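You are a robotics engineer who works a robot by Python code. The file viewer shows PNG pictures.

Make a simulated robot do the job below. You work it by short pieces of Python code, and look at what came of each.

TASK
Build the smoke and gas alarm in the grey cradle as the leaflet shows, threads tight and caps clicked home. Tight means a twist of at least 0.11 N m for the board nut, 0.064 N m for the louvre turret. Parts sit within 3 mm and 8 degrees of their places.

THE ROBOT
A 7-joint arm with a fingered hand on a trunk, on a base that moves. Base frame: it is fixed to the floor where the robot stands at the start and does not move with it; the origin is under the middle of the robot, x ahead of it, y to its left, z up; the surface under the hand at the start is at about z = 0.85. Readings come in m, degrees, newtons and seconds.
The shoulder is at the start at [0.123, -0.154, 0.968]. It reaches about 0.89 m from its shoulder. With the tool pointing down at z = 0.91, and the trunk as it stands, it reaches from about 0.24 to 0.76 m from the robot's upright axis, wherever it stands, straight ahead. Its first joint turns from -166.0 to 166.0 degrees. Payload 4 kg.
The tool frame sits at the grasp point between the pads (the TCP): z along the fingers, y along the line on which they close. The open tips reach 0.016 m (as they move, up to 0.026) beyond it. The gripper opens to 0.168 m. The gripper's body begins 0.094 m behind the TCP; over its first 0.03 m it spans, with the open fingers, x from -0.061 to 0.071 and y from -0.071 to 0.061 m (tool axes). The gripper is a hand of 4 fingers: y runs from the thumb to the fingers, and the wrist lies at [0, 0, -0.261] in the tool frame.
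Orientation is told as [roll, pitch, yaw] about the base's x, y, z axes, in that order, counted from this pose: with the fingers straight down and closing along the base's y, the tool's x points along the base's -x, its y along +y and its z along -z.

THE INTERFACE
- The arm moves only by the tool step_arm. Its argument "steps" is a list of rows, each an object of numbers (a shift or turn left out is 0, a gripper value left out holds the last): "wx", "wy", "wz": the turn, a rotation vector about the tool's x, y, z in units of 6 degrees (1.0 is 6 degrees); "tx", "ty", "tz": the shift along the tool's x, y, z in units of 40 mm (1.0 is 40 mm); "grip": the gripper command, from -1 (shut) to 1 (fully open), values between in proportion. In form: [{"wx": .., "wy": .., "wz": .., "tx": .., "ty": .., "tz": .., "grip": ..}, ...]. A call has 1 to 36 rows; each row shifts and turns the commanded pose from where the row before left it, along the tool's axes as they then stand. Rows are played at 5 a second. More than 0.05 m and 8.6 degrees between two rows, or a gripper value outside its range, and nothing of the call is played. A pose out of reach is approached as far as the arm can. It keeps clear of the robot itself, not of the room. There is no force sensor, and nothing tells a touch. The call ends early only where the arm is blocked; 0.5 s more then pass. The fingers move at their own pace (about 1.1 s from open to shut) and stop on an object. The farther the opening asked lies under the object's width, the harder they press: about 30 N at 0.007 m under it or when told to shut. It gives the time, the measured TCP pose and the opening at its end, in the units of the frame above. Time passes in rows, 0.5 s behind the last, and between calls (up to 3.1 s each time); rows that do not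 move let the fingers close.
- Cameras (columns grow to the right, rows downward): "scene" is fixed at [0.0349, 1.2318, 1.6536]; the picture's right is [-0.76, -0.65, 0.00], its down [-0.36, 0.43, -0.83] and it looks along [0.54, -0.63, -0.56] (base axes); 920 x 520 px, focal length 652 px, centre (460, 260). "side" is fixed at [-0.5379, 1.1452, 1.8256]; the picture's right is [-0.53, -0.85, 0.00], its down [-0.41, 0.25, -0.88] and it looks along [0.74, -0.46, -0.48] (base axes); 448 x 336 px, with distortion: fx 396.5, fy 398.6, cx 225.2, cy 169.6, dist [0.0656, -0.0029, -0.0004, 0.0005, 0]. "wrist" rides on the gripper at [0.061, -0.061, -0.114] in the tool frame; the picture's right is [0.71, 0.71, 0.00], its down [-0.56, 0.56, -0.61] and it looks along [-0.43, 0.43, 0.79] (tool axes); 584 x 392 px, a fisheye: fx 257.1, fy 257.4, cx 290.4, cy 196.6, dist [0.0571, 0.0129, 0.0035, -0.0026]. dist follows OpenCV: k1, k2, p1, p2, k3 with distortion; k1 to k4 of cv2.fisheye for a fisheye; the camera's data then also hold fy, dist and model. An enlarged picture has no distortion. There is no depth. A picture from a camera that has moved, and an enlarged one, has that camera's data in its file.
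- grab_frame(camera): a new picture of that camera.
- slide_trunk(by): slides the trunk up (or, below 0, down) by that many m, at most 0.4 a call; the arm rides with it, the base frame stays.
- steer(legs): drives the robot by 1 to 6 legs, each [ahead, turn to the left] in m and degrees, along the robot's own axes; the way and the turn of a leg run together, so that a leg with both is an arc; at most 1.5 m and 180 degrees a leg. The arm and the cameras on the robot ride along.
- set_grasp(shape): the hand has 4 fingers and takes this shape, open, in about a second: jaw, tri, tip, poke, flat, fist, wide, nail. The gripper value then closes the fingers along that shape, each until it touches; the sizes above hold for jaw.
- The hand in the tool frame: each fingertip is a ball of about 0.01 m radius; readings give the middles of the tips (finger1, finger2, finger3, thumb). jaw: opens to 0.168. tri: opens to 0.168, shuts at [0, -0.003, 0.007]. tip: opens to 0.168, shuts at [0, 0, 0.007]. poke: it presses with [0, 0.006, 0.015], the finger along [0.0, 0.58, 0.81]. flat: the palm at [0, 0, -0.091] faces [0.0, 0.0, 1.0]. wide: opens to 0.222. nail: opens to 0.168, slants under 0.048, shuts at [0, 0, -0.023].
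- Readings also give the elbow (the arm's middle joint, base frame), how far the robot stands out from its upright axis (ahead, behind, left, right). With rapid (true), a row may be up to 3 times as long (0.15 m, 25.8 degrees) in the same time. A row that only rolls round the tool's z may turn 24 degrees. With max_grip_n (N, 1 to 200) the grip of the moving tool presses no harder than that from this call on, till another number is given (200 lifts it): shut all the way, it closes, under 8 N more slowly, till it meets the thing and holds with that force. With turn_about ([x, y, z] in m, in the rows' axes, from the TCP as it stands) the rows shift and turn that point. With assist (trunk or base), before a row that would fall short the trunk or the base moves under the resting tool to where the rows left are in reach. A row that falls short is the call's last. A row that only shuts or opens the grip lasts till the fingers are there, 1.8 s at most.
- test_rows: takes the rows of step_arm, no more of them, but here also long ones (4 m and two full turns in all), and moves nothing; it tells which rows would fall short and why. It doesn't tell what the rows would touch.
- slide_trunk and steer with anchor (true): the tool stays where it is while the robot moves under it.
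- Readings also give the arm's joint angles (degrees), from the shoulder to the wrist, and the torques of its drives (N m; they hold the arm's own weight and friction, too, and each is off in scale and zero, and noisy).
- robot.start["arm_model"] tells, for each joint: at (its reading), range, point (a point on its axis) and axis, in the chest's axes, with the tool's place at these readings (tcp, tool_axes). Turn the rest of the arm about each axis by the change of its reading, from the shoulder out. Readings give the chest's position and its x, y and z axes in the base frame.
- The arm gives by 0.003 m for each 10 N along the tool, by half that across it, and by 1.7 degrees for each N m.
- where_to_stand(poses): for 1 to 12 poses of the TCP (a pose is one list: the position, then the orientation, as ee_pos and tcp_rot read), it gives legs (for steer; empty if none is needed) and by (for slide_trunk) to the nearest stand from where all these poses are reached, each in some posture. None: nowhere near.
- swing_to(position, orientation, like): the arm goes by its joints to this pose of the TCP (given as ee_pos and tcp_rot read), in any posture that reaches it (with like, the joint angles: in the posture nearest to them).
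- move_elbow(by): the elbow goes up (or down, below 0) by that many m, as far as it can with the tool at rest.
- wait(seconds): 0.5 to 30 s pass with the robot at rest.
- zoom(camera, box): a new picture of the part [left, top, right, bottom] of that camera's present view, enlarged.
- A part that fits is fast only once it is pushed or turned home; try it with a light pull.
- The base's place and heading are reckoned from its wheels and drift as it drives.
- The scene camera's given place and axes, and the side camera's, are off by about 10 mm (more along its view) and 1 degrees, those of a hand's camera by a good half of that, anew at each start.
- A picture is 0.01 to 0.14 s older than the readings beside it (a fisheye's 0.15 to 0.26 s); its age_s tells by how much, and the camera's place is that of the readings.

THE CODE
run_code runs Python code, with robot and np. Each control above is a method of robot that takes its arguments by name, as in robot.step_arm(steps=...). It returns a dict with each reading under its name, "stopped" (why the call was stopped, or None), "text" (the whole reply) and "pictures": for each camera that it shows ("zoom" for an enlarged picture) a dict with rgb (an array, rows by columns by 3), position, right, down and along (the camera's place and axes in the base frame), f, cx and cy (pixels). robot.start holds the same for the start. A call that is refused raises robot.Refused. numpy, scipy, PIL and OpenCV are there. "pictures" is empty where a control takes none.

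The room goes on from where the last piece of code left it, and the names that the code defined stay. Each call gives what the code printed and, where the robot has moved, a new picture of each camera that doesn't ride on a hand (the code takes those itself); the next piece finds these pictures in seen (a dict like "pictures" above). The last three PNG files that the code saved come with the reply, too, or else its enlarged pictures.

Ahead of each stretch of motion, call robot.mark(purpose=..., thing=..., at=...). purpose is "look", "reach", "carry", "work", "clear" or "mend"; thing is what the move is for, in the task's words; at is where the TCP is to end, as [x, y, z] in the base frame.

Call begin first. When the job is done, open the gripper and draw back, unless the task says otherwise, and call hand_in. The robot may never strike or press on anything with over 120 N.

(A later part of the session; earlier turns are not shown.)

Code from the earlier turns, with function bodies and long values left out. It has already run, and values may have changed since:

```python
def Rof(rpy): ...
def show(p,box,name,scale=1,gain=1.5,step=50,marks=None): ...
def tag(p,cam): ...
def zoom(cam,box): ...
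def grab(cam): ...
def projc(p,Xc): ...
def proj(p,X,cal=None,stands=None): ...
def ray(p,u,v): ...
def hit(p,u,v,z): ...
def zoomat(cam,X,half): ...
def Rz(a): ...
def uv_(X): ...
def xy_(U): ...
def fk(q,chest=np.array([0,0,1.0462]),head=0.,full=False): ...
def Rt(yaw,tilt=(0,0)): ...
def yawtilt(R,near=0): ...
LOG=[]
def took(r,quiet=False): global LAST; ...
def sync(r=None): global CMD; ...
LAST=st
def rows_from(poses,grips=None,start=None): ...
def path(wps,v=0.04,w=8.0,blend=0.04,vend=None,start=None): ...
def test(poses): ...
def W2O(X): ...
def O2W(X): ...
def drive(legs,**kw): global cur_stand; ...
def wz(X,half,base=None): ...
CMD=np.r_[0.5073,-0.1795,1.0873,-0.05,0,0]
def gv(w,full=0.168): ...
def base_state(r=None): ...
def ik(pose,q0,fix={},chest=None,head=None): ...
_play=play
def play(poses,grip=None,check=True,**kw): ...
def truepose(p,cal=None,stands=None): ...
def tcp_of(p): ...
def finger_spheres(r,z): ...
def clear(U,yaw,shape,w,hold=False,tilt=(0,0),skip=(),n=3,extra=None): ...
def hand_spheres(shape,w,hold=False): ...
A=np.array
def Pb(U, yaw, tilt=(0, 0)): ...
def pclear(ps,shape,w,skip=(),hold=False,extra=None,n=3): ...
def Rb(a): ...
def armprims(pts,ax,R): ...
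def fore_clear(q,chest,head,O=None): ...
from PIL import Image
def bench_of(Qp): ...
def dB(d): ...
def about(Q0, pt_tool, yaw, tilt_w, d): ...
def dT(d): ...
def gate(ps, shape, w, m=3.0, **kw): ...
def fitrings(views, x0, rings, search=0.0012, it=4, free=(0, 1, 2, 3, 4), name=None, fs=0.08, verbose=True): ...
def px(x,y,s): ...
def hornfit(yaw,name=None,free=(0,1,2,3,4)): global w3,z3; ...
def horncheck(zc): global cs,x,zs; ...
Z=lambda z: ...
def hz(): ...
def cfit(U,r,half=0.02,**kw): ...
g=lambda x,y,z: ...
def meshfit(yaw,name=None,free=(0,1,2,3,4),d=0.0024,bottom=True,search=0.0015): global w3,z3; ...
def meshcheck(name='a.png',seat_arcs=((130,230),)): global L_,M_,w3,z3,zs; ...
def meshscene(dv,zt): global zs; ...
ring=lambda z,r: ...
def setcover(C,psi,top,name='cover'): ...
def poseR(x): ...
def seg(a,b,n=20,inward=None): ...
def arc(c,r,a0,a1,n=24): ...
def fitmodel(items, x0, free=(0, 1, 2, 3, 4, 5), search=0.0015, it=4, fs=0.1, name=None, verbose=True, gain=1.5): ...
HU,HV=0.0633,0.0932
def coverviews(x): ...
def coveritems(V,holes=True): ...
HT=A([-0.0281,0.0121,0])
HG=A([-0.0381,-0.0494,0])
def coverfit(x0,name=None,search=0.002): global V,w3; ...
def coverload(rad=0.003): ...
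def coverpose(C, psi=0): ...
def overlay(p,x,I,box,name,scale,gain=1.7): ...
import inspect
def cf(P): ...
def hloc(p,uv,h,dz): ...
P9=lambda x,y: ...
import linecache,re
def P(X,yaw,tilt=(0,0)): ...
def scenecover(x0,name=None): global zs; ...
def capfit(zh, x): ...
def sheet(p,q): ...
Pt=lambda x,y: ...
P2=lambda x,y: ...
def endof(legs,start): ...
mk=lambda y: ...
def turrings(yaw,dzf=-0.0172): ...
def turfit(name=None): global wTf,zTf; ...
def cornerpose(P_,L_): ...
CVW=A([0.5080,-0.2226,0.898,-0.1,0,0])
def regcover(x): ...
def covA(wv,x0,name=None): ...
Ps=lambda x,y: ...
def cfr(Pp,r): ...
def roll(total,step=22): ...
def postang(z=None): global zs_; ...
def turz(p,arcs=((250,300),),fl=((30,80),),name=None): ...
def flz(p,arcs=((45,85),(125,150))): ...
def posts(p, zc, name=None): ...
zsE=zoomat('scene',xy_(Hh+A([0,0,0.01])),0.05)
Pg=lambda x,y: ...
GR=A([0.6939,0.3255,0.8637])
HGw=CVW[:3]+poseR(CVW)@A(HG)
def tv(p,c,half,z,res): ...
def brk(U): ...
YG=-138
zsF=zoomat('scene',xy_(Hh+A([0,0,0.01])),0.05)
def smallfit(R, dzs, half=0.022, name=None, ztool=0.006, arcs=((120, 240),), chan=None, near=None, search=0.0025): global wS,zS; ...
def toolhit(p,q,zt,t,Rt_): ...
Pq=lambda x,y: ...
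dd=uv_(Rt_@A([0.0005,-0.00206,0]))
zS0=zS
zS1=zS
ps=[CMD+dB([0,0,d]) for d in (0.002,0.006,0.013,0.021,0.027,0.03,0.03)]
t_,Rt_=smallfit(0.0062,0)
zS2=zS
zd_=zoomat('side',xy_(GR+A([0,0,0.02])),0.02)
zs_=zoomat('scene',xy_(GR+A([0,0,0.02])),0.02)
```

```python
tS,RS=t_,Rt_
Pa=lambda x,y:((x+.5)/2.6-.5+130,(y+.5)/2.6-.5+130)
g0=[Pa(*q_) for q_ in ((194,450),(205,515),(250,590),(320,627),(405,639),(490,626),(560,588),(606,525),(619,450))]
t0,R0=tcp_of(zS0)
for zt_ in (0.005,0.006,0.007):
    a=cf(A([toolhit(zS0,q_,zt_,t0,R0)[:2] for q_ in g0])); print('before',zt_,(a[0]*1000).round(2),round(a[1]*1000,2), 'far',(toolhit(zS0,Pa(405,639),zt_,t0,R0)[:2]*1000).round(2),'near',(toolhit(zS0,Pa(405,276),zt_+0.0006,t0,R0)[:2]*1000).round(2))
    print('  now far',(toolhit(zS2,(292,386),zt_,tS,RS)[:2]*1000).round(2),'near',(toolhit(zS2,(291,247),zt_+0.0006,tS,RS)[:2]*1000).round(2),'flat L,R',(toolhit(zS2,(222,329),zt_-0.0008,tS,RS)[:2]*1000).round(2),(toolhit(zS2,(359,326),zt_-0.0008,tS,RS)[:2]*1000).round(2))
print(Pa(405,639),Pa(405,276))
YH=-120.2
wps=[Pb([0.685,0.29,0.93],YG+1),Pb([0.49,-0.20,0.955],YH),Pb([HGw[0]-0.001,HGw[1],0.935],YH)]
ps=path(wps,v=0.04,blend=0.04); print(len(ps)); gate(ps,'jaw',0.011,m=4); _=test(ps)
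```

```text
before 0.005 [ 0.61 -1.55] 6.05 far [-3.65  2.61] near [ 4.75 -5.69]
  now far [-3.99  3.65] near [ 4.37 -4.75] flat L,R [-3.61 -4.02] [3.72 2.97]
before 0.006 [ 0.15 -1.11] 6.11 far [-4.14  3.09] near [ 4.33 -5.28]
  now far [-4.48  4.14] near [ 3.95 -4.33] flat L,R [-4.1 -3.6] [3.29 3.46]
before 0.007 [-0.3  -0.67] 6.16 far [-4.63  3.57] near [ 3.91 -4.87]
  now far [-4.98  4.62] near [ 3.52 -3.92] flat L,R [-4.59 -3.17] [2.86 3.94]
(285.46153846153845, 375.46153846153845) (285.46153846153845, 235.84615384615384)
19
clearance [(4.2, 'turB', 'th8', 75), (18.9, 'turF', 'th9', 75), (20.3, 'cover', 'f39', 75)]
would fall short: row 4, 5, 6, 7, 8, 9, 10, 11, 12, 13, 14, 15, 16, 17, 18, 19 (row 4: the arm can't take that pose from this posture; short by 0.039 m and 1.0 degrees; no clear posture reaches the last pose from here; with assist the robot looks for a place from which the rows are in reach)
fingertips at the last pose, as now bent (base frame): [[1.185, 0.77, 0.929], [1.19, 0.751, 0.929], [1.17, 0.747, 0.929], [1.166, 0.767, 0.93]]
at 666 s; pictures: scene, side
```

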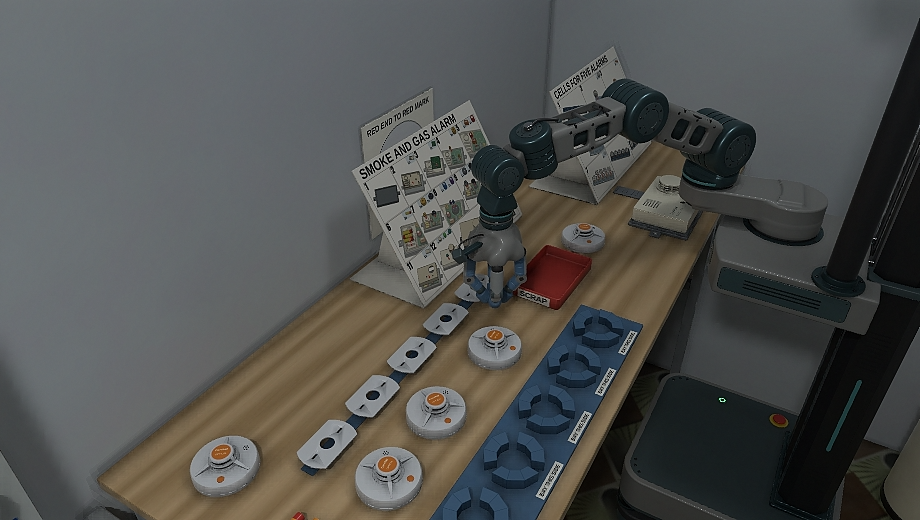

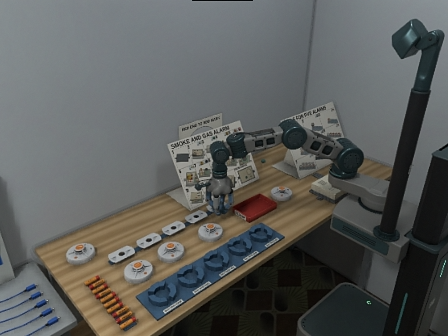

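```python
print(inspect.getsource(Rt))
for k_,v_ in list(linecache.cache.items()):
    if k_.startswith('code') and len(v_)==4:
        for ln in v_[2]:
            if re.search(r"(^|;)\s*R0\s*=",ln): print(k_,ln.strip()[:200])
# which globals do the helpers use, and which of them did I assign in this session's later pieces?
import types,dis
used={}
def names(co):
    s={i.argval for i in dis.get_instructions(co) if i.opname=='LOAD_GLOBAL'}
    for c in co.co_consts:
        if isinstance(c,types.CodeType): s|=names(c)
    return s
core=[Rt,P,Pb,dB,dT,about,bench_of,path,play,_play,rows_from,gate,pclear,clear,hand_spheres,finger_spheres,fore_clear,fk,ik,proj,projc,ray,hit,truepose,tcp_of,wz,zoomat,zoom,grab,tag,uv_,xy_,W2O,O2W,sync,took,drive,fitmodel,fitrings,Rz,Rb,yawtilt,Rof,base_state,armprims]
for f_ in core:
    for n_ in names(f_.__code__):
        if n_ in globals() and not callable(globals()[n_]) and not isinstance(globals()[n_],types.ModuleType): used.setdefault(n_,[]).append(f_.__name__)
print({k:v[:3] for k,v in used.items()})
```

```text
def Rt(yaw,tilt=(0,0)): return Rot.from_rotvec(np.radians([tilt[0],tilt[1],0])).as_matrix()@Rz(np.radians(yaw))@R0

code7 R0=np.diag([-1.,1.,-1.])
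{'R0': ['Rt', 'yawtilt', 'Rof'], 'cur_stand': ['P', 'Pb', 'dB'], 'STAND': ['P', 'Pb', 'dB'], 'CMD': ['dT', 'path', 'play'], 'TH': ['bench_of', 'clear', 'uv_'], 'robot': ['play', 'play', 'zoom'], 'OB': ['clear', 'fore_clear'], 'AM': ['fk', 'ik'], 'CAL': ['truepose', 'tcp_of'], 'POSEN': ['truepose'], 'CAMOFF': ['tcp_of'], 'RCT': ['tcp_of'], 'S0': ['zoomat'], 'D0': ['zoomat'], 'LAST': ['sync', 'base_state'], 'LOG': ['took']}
at 666 s; pictures: none, as the robot has not moved
```

```python
R0=np.diag([-1.,1.,-1.])
print(CMD, LAST['ee_pos'],LAST['tcp_rot'],bench_of(CMD)[0])
oG=A([-0.0003,-0.0002,0.006])
ps=path(wps,v=0.04,blend=0.04); print(len(ps)); gate(ps,'jaw',0.011,m=4); _=test(ps)
print(W2O(xy_(HGw)))
```

```text
[   0.64751344    0.40327715    0.89848101 -141.28044557    0.
    0.        ] [0.6477, 0.404, 0.8988] [0.1, 0.1, -141.2] [0.69333745 0.32620203 0.89848101]
19
clearance [(7.8, 'turB', 'f28', 71), (20.3, 'cover', 'f19', 75), (21.0, 'turF', 'f29', 74)]
every row is in reach
fingertips at the last pose, as now bent (base frame): [[0.5, -0.205, 0.929], [0.504, -0.224, 0.929], [0.485, -0.228, 0.929], [0.481, -0.209, 0.93]]
[ 0.493349   -0.21636965  0.898     ]
at 666 s; pictures: scene, side
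```

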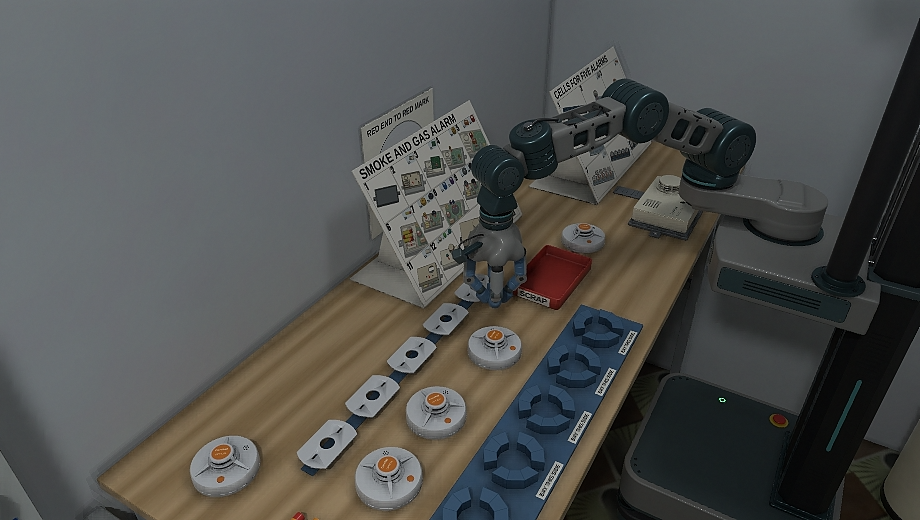

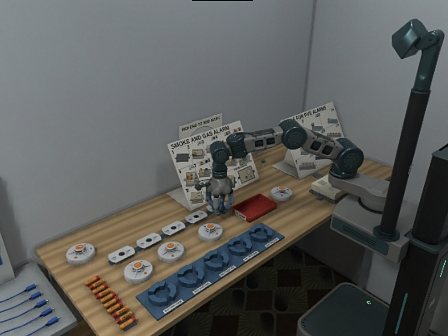

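```python
wps=[Pb([0.685,0.29,0.93],YG+1),Pb([0.485,-0.21,0.955],YH),Pb([HGw[0]-0.002,HGw[1],0.945],YH),Pb([HGw[0]-0.0015,HGw[1],0.9215],YH)]
ps=path(wps,v=0.038,blend=0.035,vend=[.6,.3,.15]); print(len(ps)); gate(ps,'jaw',0.011,m=3)
r=play(ps+[ps[-1]]); print(LAST['fingertips'])
t_,Rt_=smallfit(0.0062,0); zS3=zS; wv=wS
show(wv,[0,0,584,392],'b.png',scale=2.4,gain=1.1)
Image.fromarray(np.hstack([show(z_,[180,190,400,450],None,scale=3.6,gain=1.8) for z_ in (zS2,zS)])).save('a.png')
zs_=zoomat('scene',xy_(HGw+A([0,0,0.01])),0.03); show(zs_,[280,120,640,400],'c.png',scale=3.5,gain=1.5)
```

```text
21
clearance [(3.7, 'turB', 'f27', 83), (6.8, 'cover', 'f19', 83), (9.5, 'turF', 'f28', 83)]
t 671.1 stopped None ee [0.494, -0.2163, 0.9221] [0.0, 0.2, -123.7] w 0.0089 
 q [104.8, -112.4, -1.9, 137.3, -0.1, 44.4, 48.0] tau [-0.01, 0.17, -6.42, -4.53, -0.01, -0.07, -0.02] chest [0.2101, -0.1226, 1.0988]
 meas-cmd mm [2.1 0.2 0.6] deg [-0.22  0.17 -0.11]
[[0.0135, -0.0001, 0.0071], [0.0001, 0.014, 0.0074], [-0.0143, 0.0004, 0.0063], [0.0003, -0.0146, 0.0055]]
at 671 s; pictures: scene, side, b.png, a.png, c.png
```

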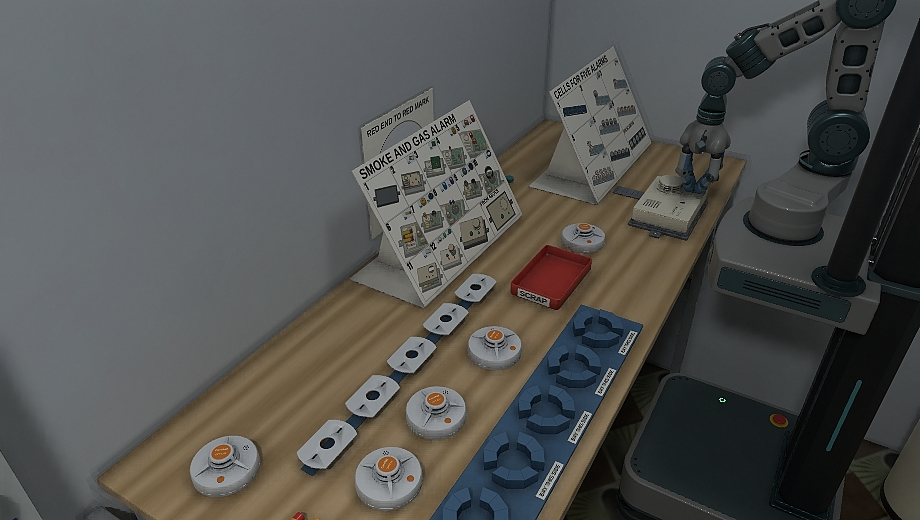

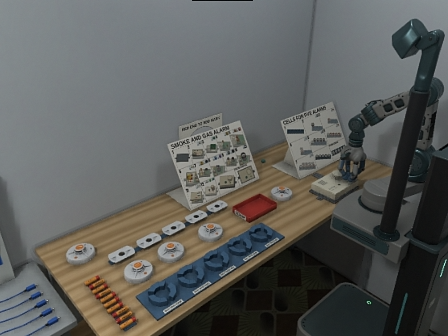

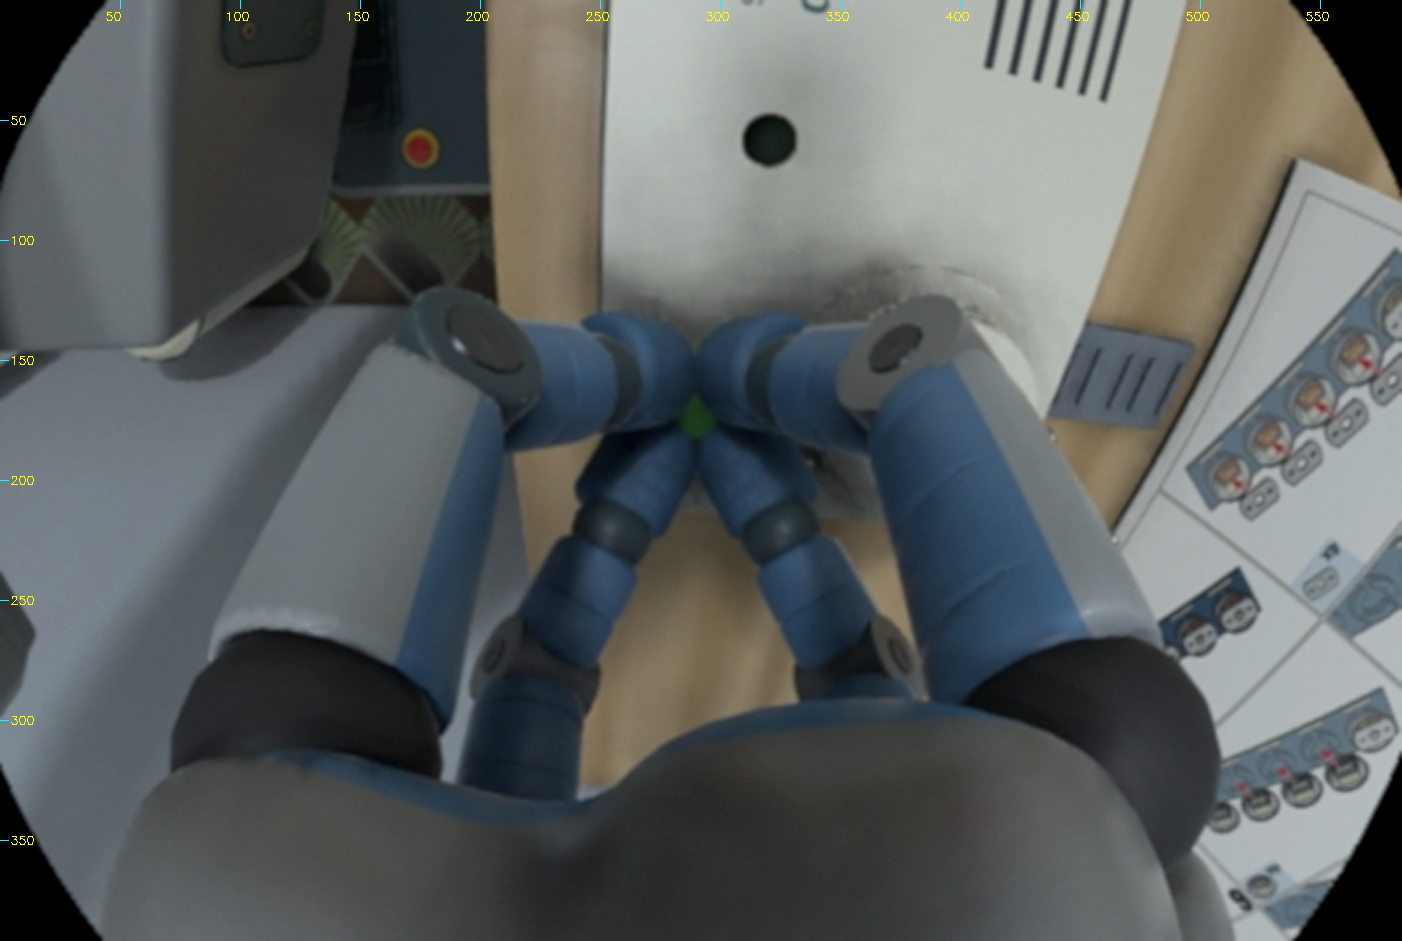

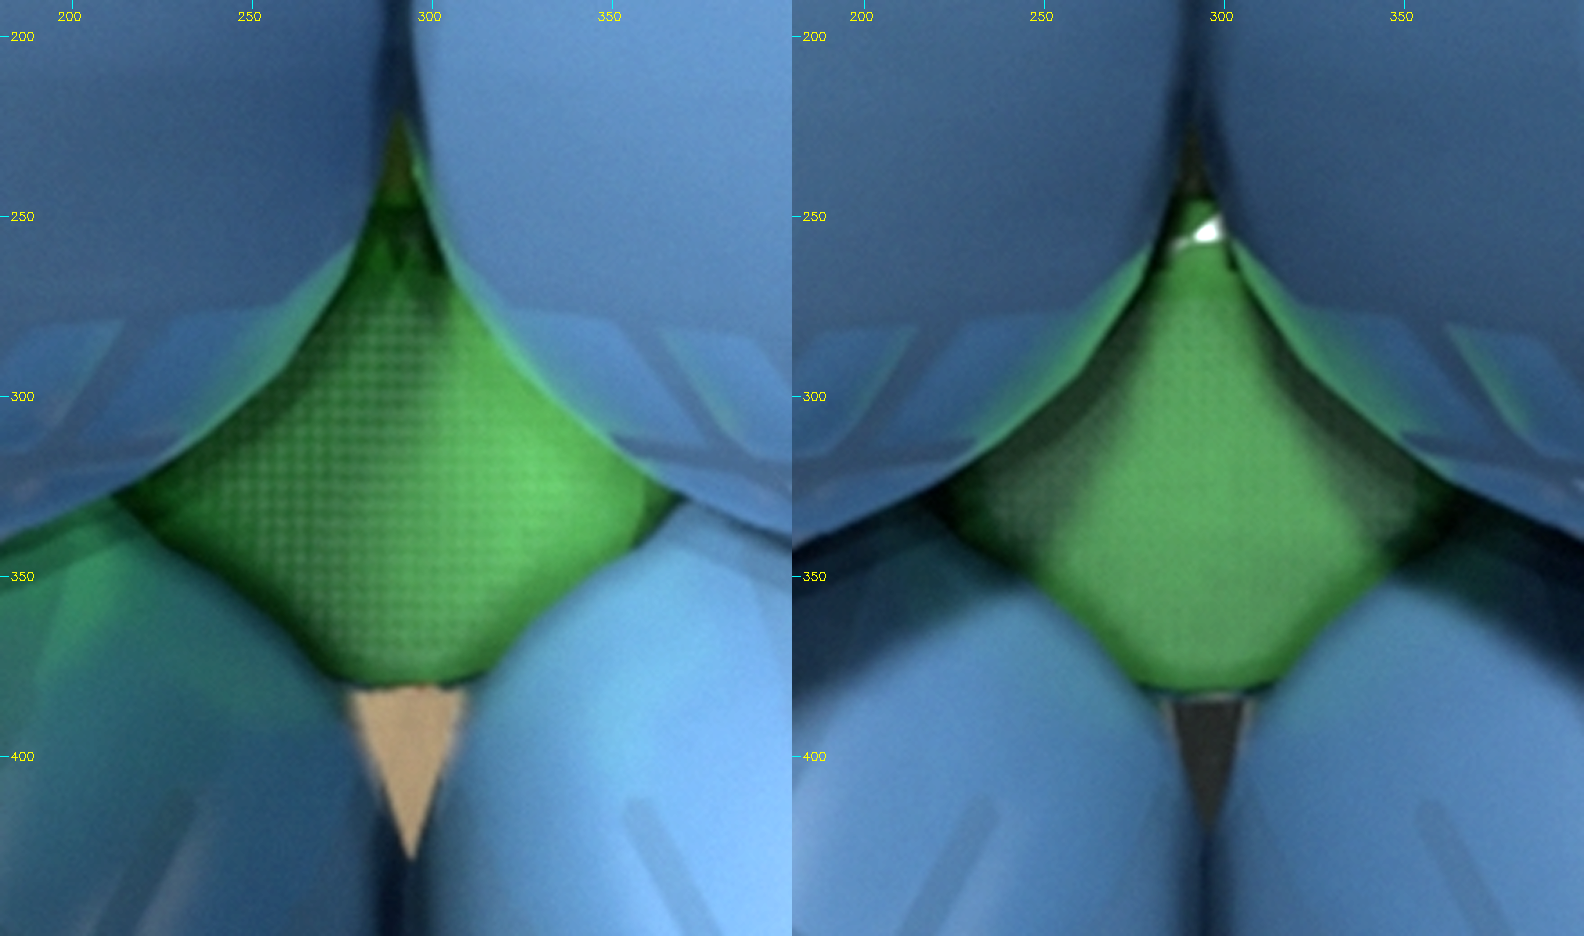

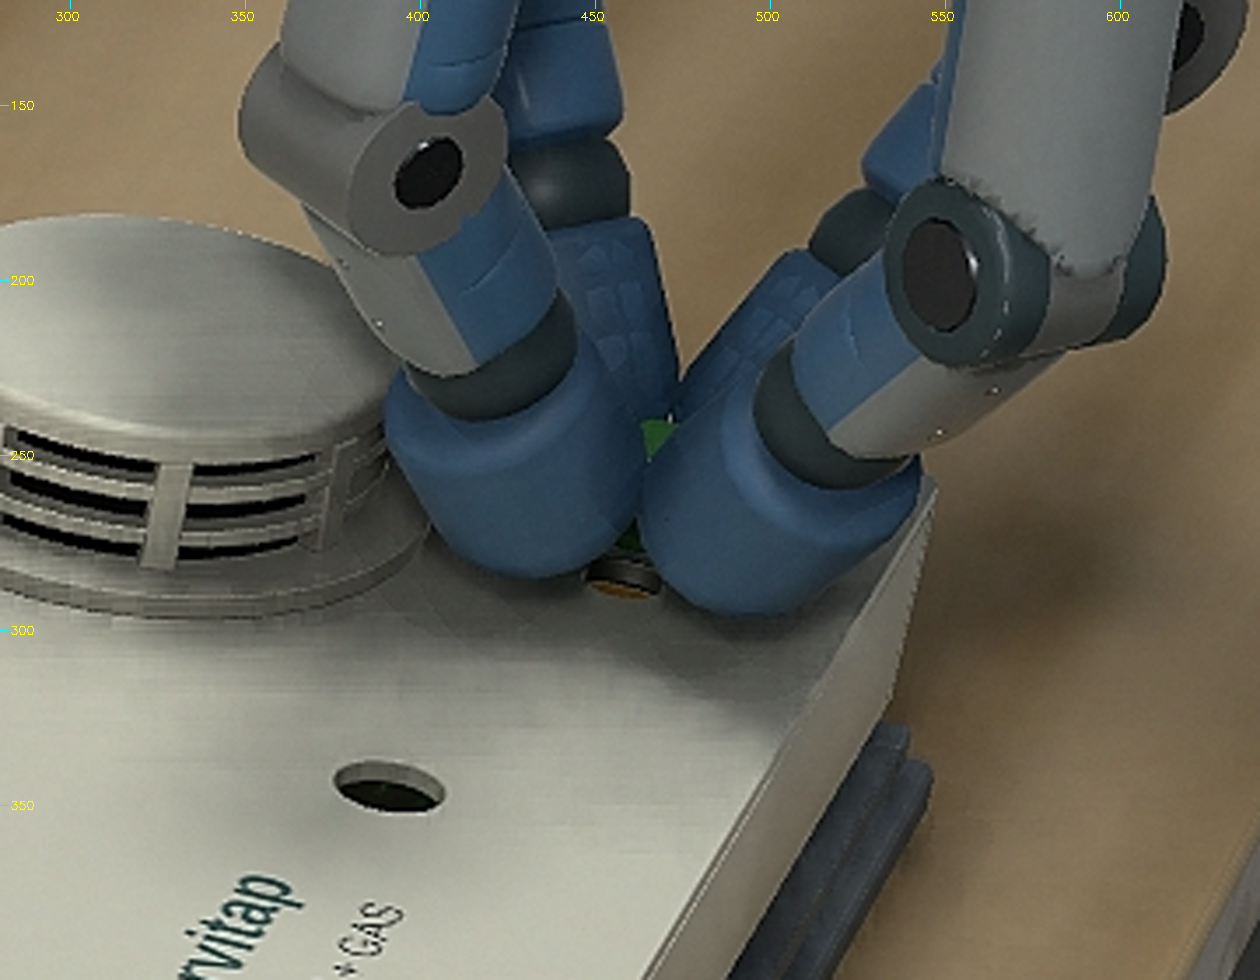

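```python
def covB(wv,x0,name=None):
    R_=poseR(x0)
    Vv=[wz(xy_(x0[:3]+R_@A(c)),h,wv) for c,h in (([-0.045,0.01,0],0.04),([0.05,0.0,0],0.05),([-0.02,-0.09,0],0.04))]
    Iv=[(Vv[0],seg([-HU,0.04,0],[-HU,-0.02,0],30),-1),(Vv[0],arc(HT,0.00587,0,350,36),1),(Vv[1],seg([HU,-0.035,0],[HU,0.045,0],30),-1,(0,0,1)),
        (Vv[2],seg([-0.043,-HV,0],[-0.033,-HV,0],12),0,(-1,0,1)),(Vv[2],seg([0.004,-HV,0],[0.012,-HV,0],10),0,(-1,0,1))]
    x=fitmodel(Iv,x0,search=0.002,name=name,gain=1.3,free=(0,1,2,3,5)); x2=fitmodel(Iv,np.r_[x[:4],0,0],search=0.001,free=(0,1,2,3))
    return x,x2
xa,xb=covB(wv,CVW,'a.png')
gW=uv_(t_+Rt_@A([-0.00035,-0.0001,0.0175]))
for x_ in (xa,xb): print('stem bottom - hole',((gW-(x_[:3]+poseR(x_)@A(HG)))*1000).round(2))
show(zs_,[435,230,485,300],'b.png',scale=14,gain=2.5,step=10)
```

```text
pose [ 0.50746 -0.22321  0.89785] [-0.09  0.   -0.18] med 0.037 per edge [-0.0, 0.25, 0.0, 0.03, -0.04]
pose [ 0.50748 -0.22353  0.8978 ] [-0.01  0.    0.  ] med 0.071 per edge [-0.02, 0.25, -0.0, 0.1, -0.03]
stem bottom - hole [-0.78  0.62  6.89]
stem bottom - hole [-0.87  0.99  7.09]
at 671 s; pictures: a.png, b.png
```

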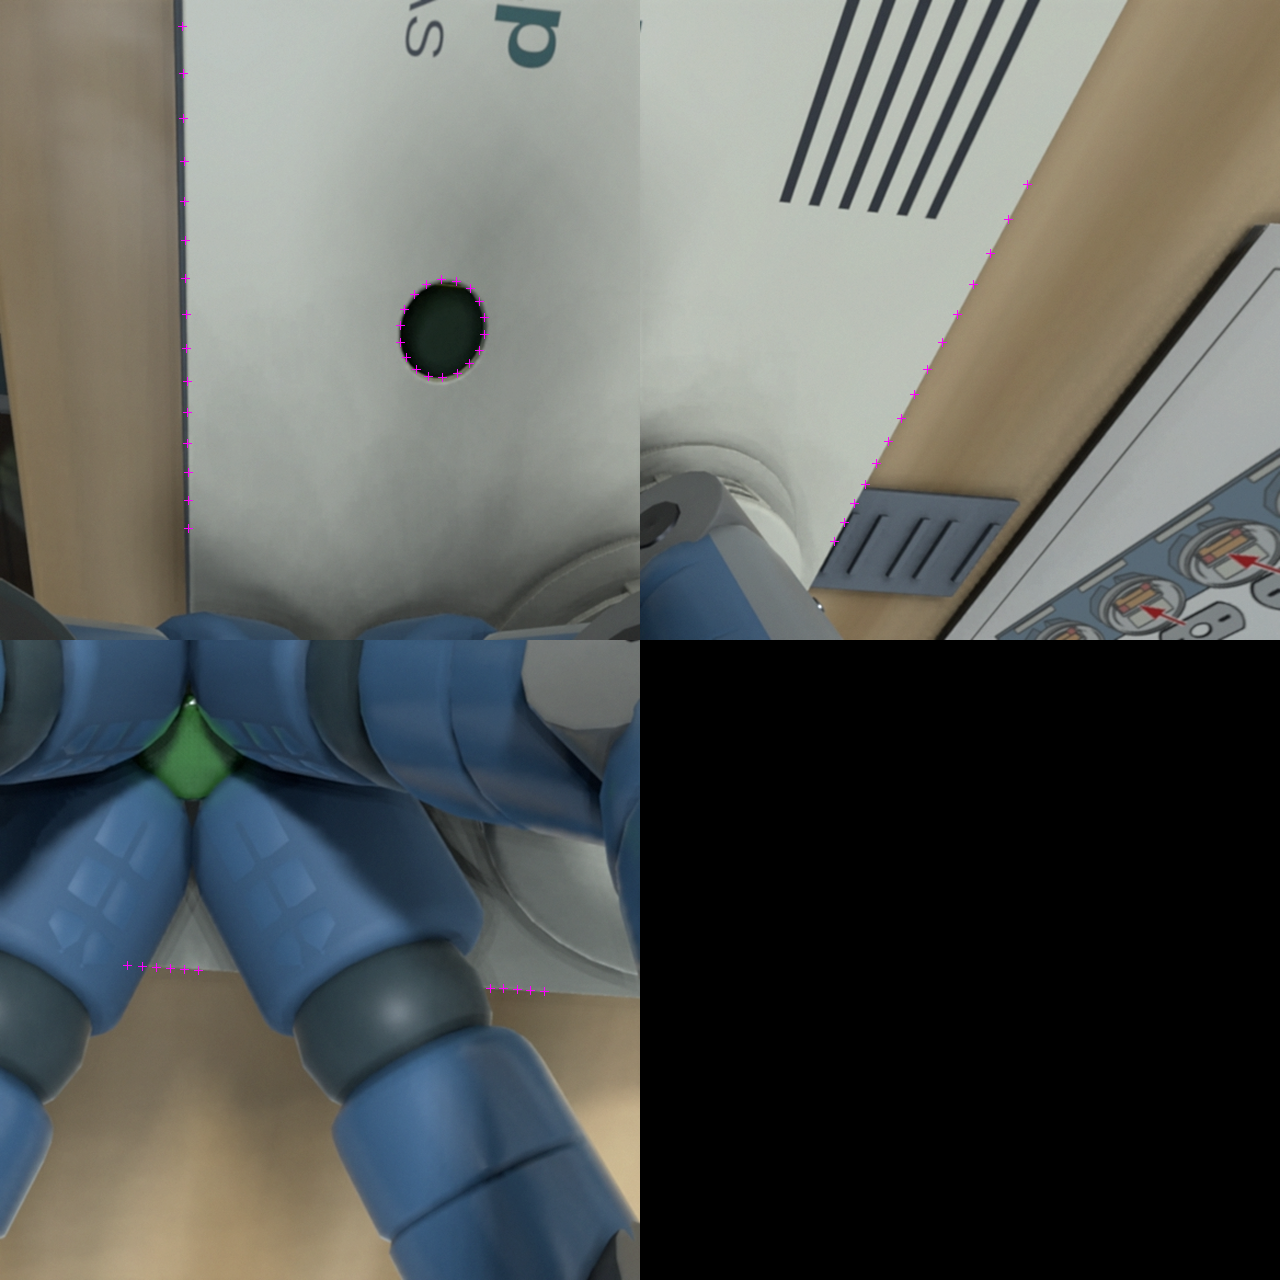

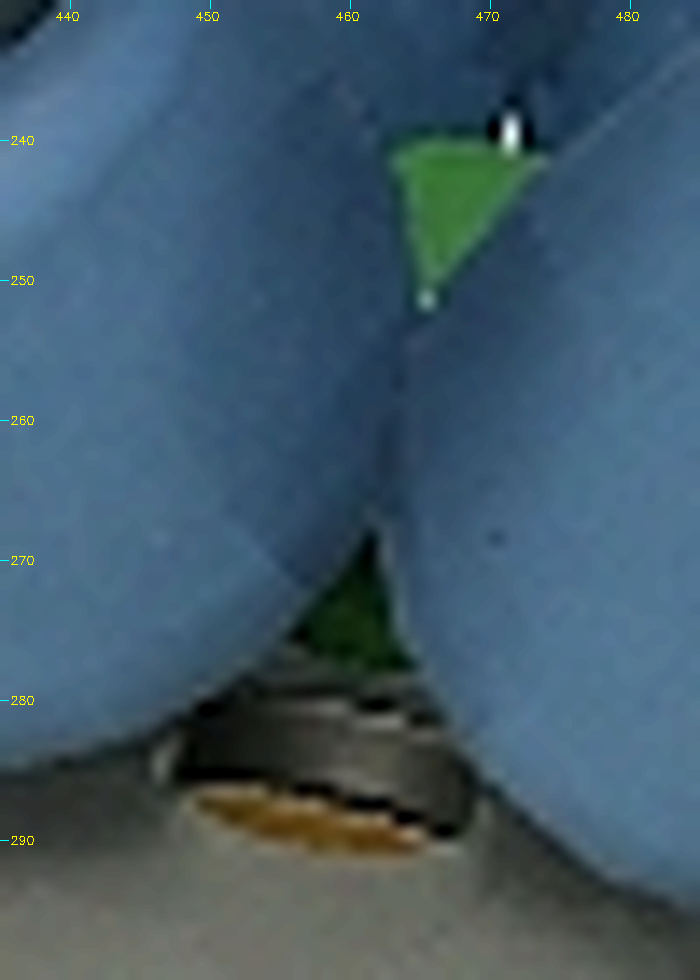

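```python
Q_=CMD+dB([0.0008,-0.0007,-0.005]); ps=path([Q_],v=0.003); gate(ps,'jaw',0.010,m=1)
r=play(ps+[ps[-1]])
t_,Rt_=smallfit(0.0062,0); zS4=zS; wv=wS
def covB(wv,x0,name=None):
    R_=poseR(x0)
    Vv=[wz(xy_(x0[:3]+R_@A(c)),h,wv) for c,h in (([-0.045,0.01,0],0.04),([0.05,0.0,0],0.05),([-0.02,-0.09,0],0.04))]
    Iv=[(Vv[0],seg([-HU,0.04,0],[-HU,-0.02,0],30),-1),(Vv[0],arc(HT,0.00587,60,200,24),1),(Vv[1],seg([HU,-0.025,0],[HU,0.045,0],30),-1,(0,0,1)),
        (Vv[2],seg([-0.042,-HV,0],[-0.036,-HV,0],12),0,(-1,0,1)),(Vv[2],seg([0.006,-HV,0],[0.016,-HV,0],10),0,(-1,0,1))]
    x=fitmodel(Iv,x0,search=0.002,name=name,gain=1.3,free=(0,1,2,3,5)); x2=fitmodel(Iv,np.r_[x[:4],0,0],search=0.001,free=(0,1,2,3))
    return x,x2
xa,xb=covB(wv,xa,'a.png')
gW=uv_(t_+Rt_@A([-0.00035,-0.0001,0.0175]))
for x_ in (xa,xb): print('stem bottom - hole',((gW-(x_[:3]+poseR(x_)@A(HG)))*1000).round(2))
zs_=zoomat('scene',xy_(HGw+A([0,0,0.01])),0.03); show(zs_,[435,235,485,305],'b.png',scale=14,gain=2.5,step=10)
```

```text
clearance [(1.8, 'cover', 'f19', 15), (2.4, 'turB', 'f17', 15), (5.3, 'turF', 'f18', 15)]
t 672.2 stopped None ee [0.4934, -0.2165, 0.9175] [0.1, 0.2, -123.7] w 0.0089 
 q [104.6, -112.3, -1.2, 137.8, -0.1, 43.2, 48.0] tau [0.01, -0.02, -6.19, -4.42, -0.09, -0.11, -0.03] chest [0.2101, -0.1226, 1.0988]
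 meas-cmd mm [0.7 0.6 1. ] deg [-0.22  0.11 -0.19]
pose [ 0.50746 -0.22265  0.89777] [-0.01  0.    0.07] med 0.041 per edge [-0.03, 0.11, -0.0, 0.12, -0.04]
pose [ 0.50747 -0.22261  0.89775] [-0.01  0.    0.  ] med 0.058 per edge [-0.05, 0.13, 0.0, 0.17, 0.01]
stem bottom - hole [-1.26  0.61  2.44]
stem bottom - hole [-1.26  0.57  2.39]
at 672 s; pictures: scene, side, a.png, b.png
```

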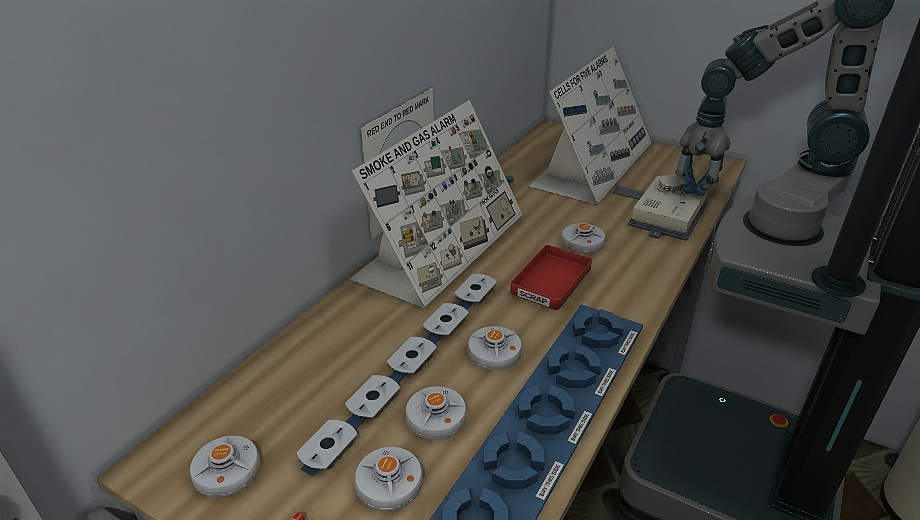

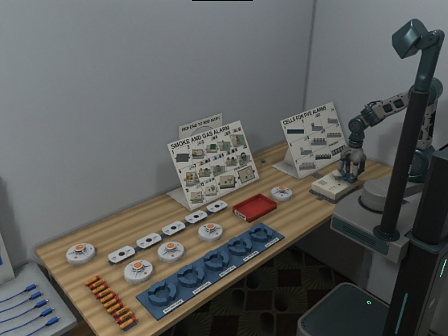

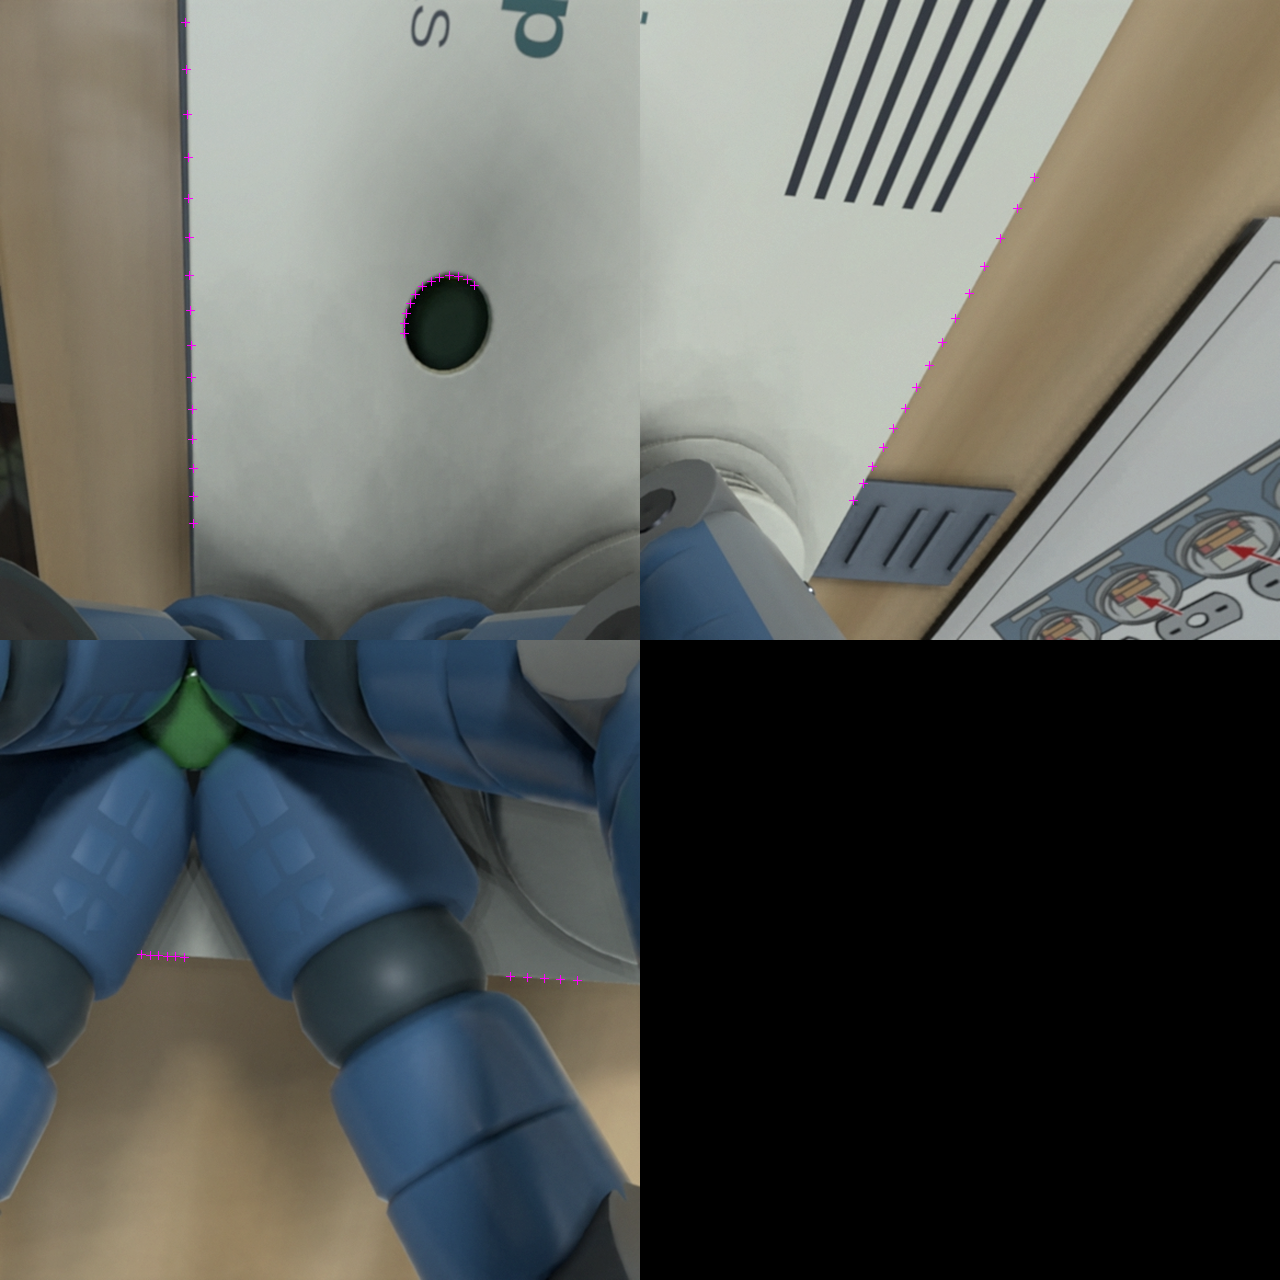

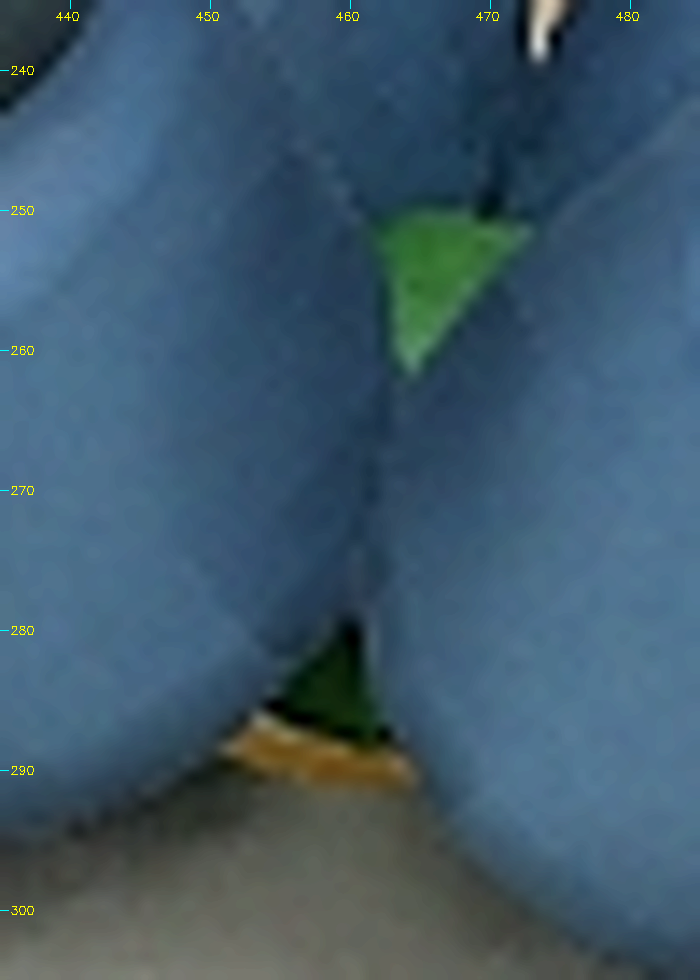

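```python
def gcheck(name='b.png'):
    global t_,Rt_,wv,xa,xb,zs_,gd
    t_,Rt_=smallfit(0.0062,0); wv=wS; xa,xb=covB(wv,xa)
    gW=uv_(t_+Rt_@A([-0.00035,-0.0001,0.0175])); gd=gW-(xb[:3]+poseR(xb)@A(HG)); print('stem bottom - hole',(gd*1000).round(2))
    zs_=zoomat('scene',xy_(HGw+A([0,0,0.01])),0.03)
    a=show(zs_,[435,240,485,305],None,scale=12,gain=2.5,step=10); b=show(zS,[180,200,400,440],None,scale=3.25,gain=1.8)
    Image.fromarray(np.hstack([a,b])).save(name)
r=play([CMD+dB([0.0012,-0.0006,-0.0004])]*2)
gcheck()
```

```text
t 672.7 stopped None ee [0.4943, -0.2175, 0.9175] [0.0, 0.2, -123.7] w 0.0089 
 q [104.5, -112.0, -1.0, 137.6, -0.1, 43.3, 47.9] tau [0.18, -0.14, -6.21, -4.6, -0.09, 0.02, 0.0] chest [0.2102, -0.1226, 1.0988]
 meas-cmd mm [0.3 0.1 1.4] deg [-0.22  0.17 -0.11]
pose [ 0.50798 -0.22376  0.89796] [-0.11  0.    0.09] med 0.053 per edge [-0.04, 0.14, -0.0, 0.08, -0.03]
pose [ 0.508   -0.22369  0.89795] [-0.08  0.    0.  ] med 0.07 per edge [-0.06, 0.16, -0.0, 0.13, -0.01]
stem bottom - hole [-0.44  0.23  1.69]
at 673 s; pictures: scene, side, b.png
```

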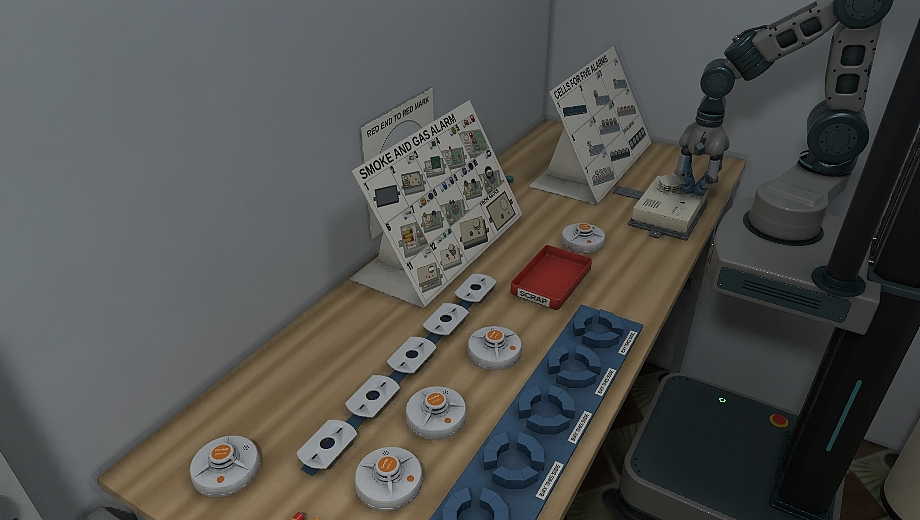

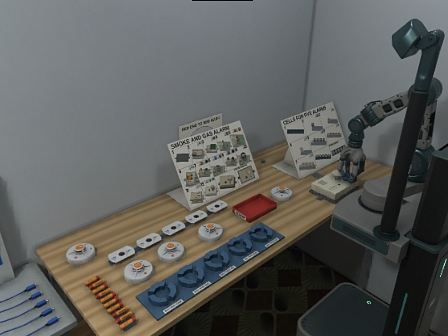

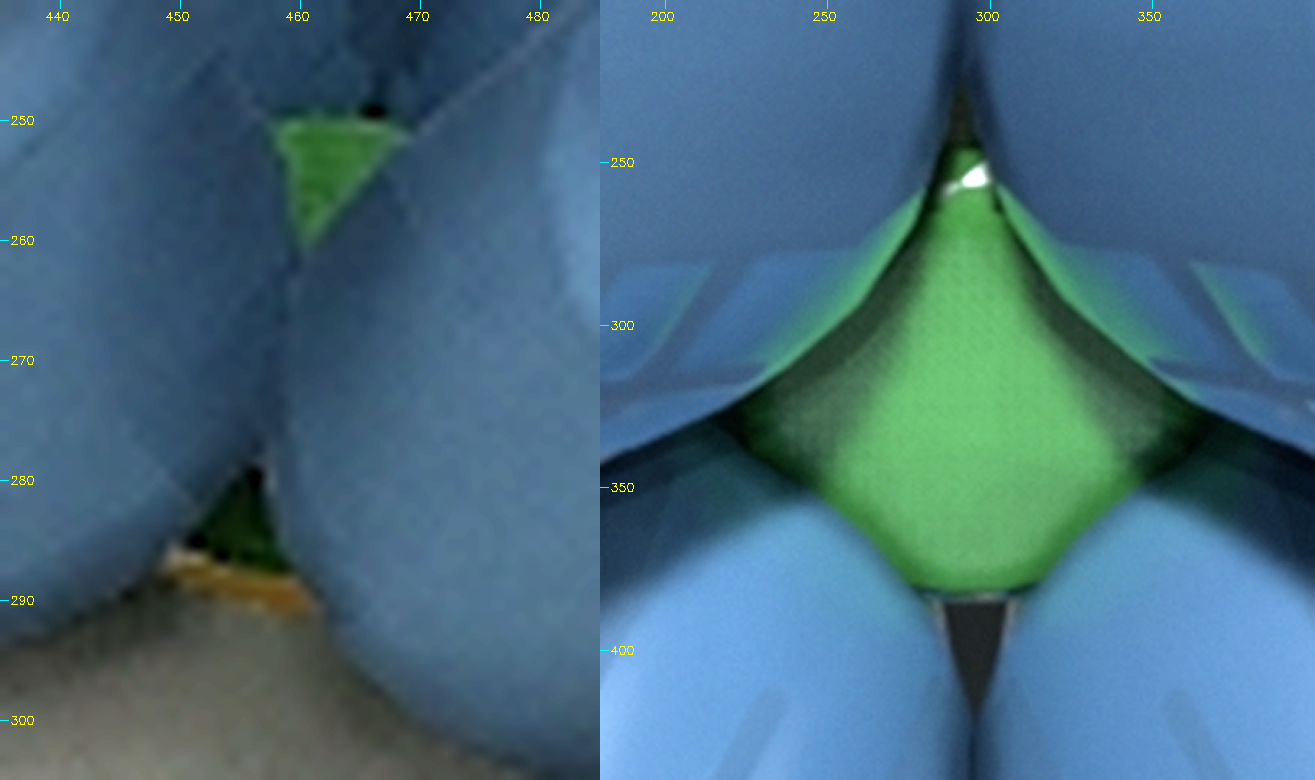

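```python
print(uv_(t_).round(5)); gcheck(); print(uv_(t_).round(5),uv_(tcp_of(zS)[0]).round(5))
# the hole and the stem in the scene picture
HGs=A([uv_(hit(zsF,*((q_[0]+.5)/3-.5+250,(q_[1]+.5)/3-.5+100),0.898))[:2] for q_ in ((0,0),)])
hq=[(1017,637),(1030,626),(1052,624),(1075,630),(1089,643),(1078,654),(1054,657),(1030,650)]
hs=A([uv_(hit(zsE,(q_[0]+.5)/3-.5+250,(q_[1]+.5)/3-.5+100,0.898))[:2] for q_ in hq]); print('hole in scene',cf(hs),cfr(hs,0.0044))
hc=cfr(hs,0.0044)
M=[proj(zs_,xy_([hc[0]+0.0044*np.cos(a),hc[1]+0.0044*np.sin(a),0.898])) for a in np.radians(np.arange(0,360,20))]
M+=[proj(zs_,xy_([hc[0]+0.0039*np.cos(a),hc[1]+0.0039*np.sin(a),0.8993])) for a in np.radians(np.arange(40,170,10))]
M+=[proj(zs_,xy_([hc[0]+0.0055*np.cos(a),hc[1]+0.0055*np.sin(a),0.8993+0.012])) for a in np.radians(np.arange(0,360,15))]
show(zs_,[435,240,485,305],'a.png',scale=16,gain=2.5,step=10,marks=M)
```

```text
[ 0.46964 -0.27266  0.91714]
pose [ 0.50798 -0.22374  0.89795] [-0.08  0.    0.05] med 0.045 per edge [-0.03, 0.14, -0.0, 0.1, -0.02]
pose [ 0.50798 -0.2237   0.89795] [-0.11  0.    0.  ] med 0.054 per edge [-0.03, 0.18, -0.01, 0.11, 0.0]
stem bottom - hole [-0.4   0.22  1.69]
[ 0.46964 -0.27266  0.91714] [ 0.46964 -0.27266  0.91714]
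hole in scene (array([ 0.46942206, -0.27110362]), np.float64(0.004647213587475922)) [ 0.46942459 -0.27111185]
at 673 s; pictures: b.png, a.png
```

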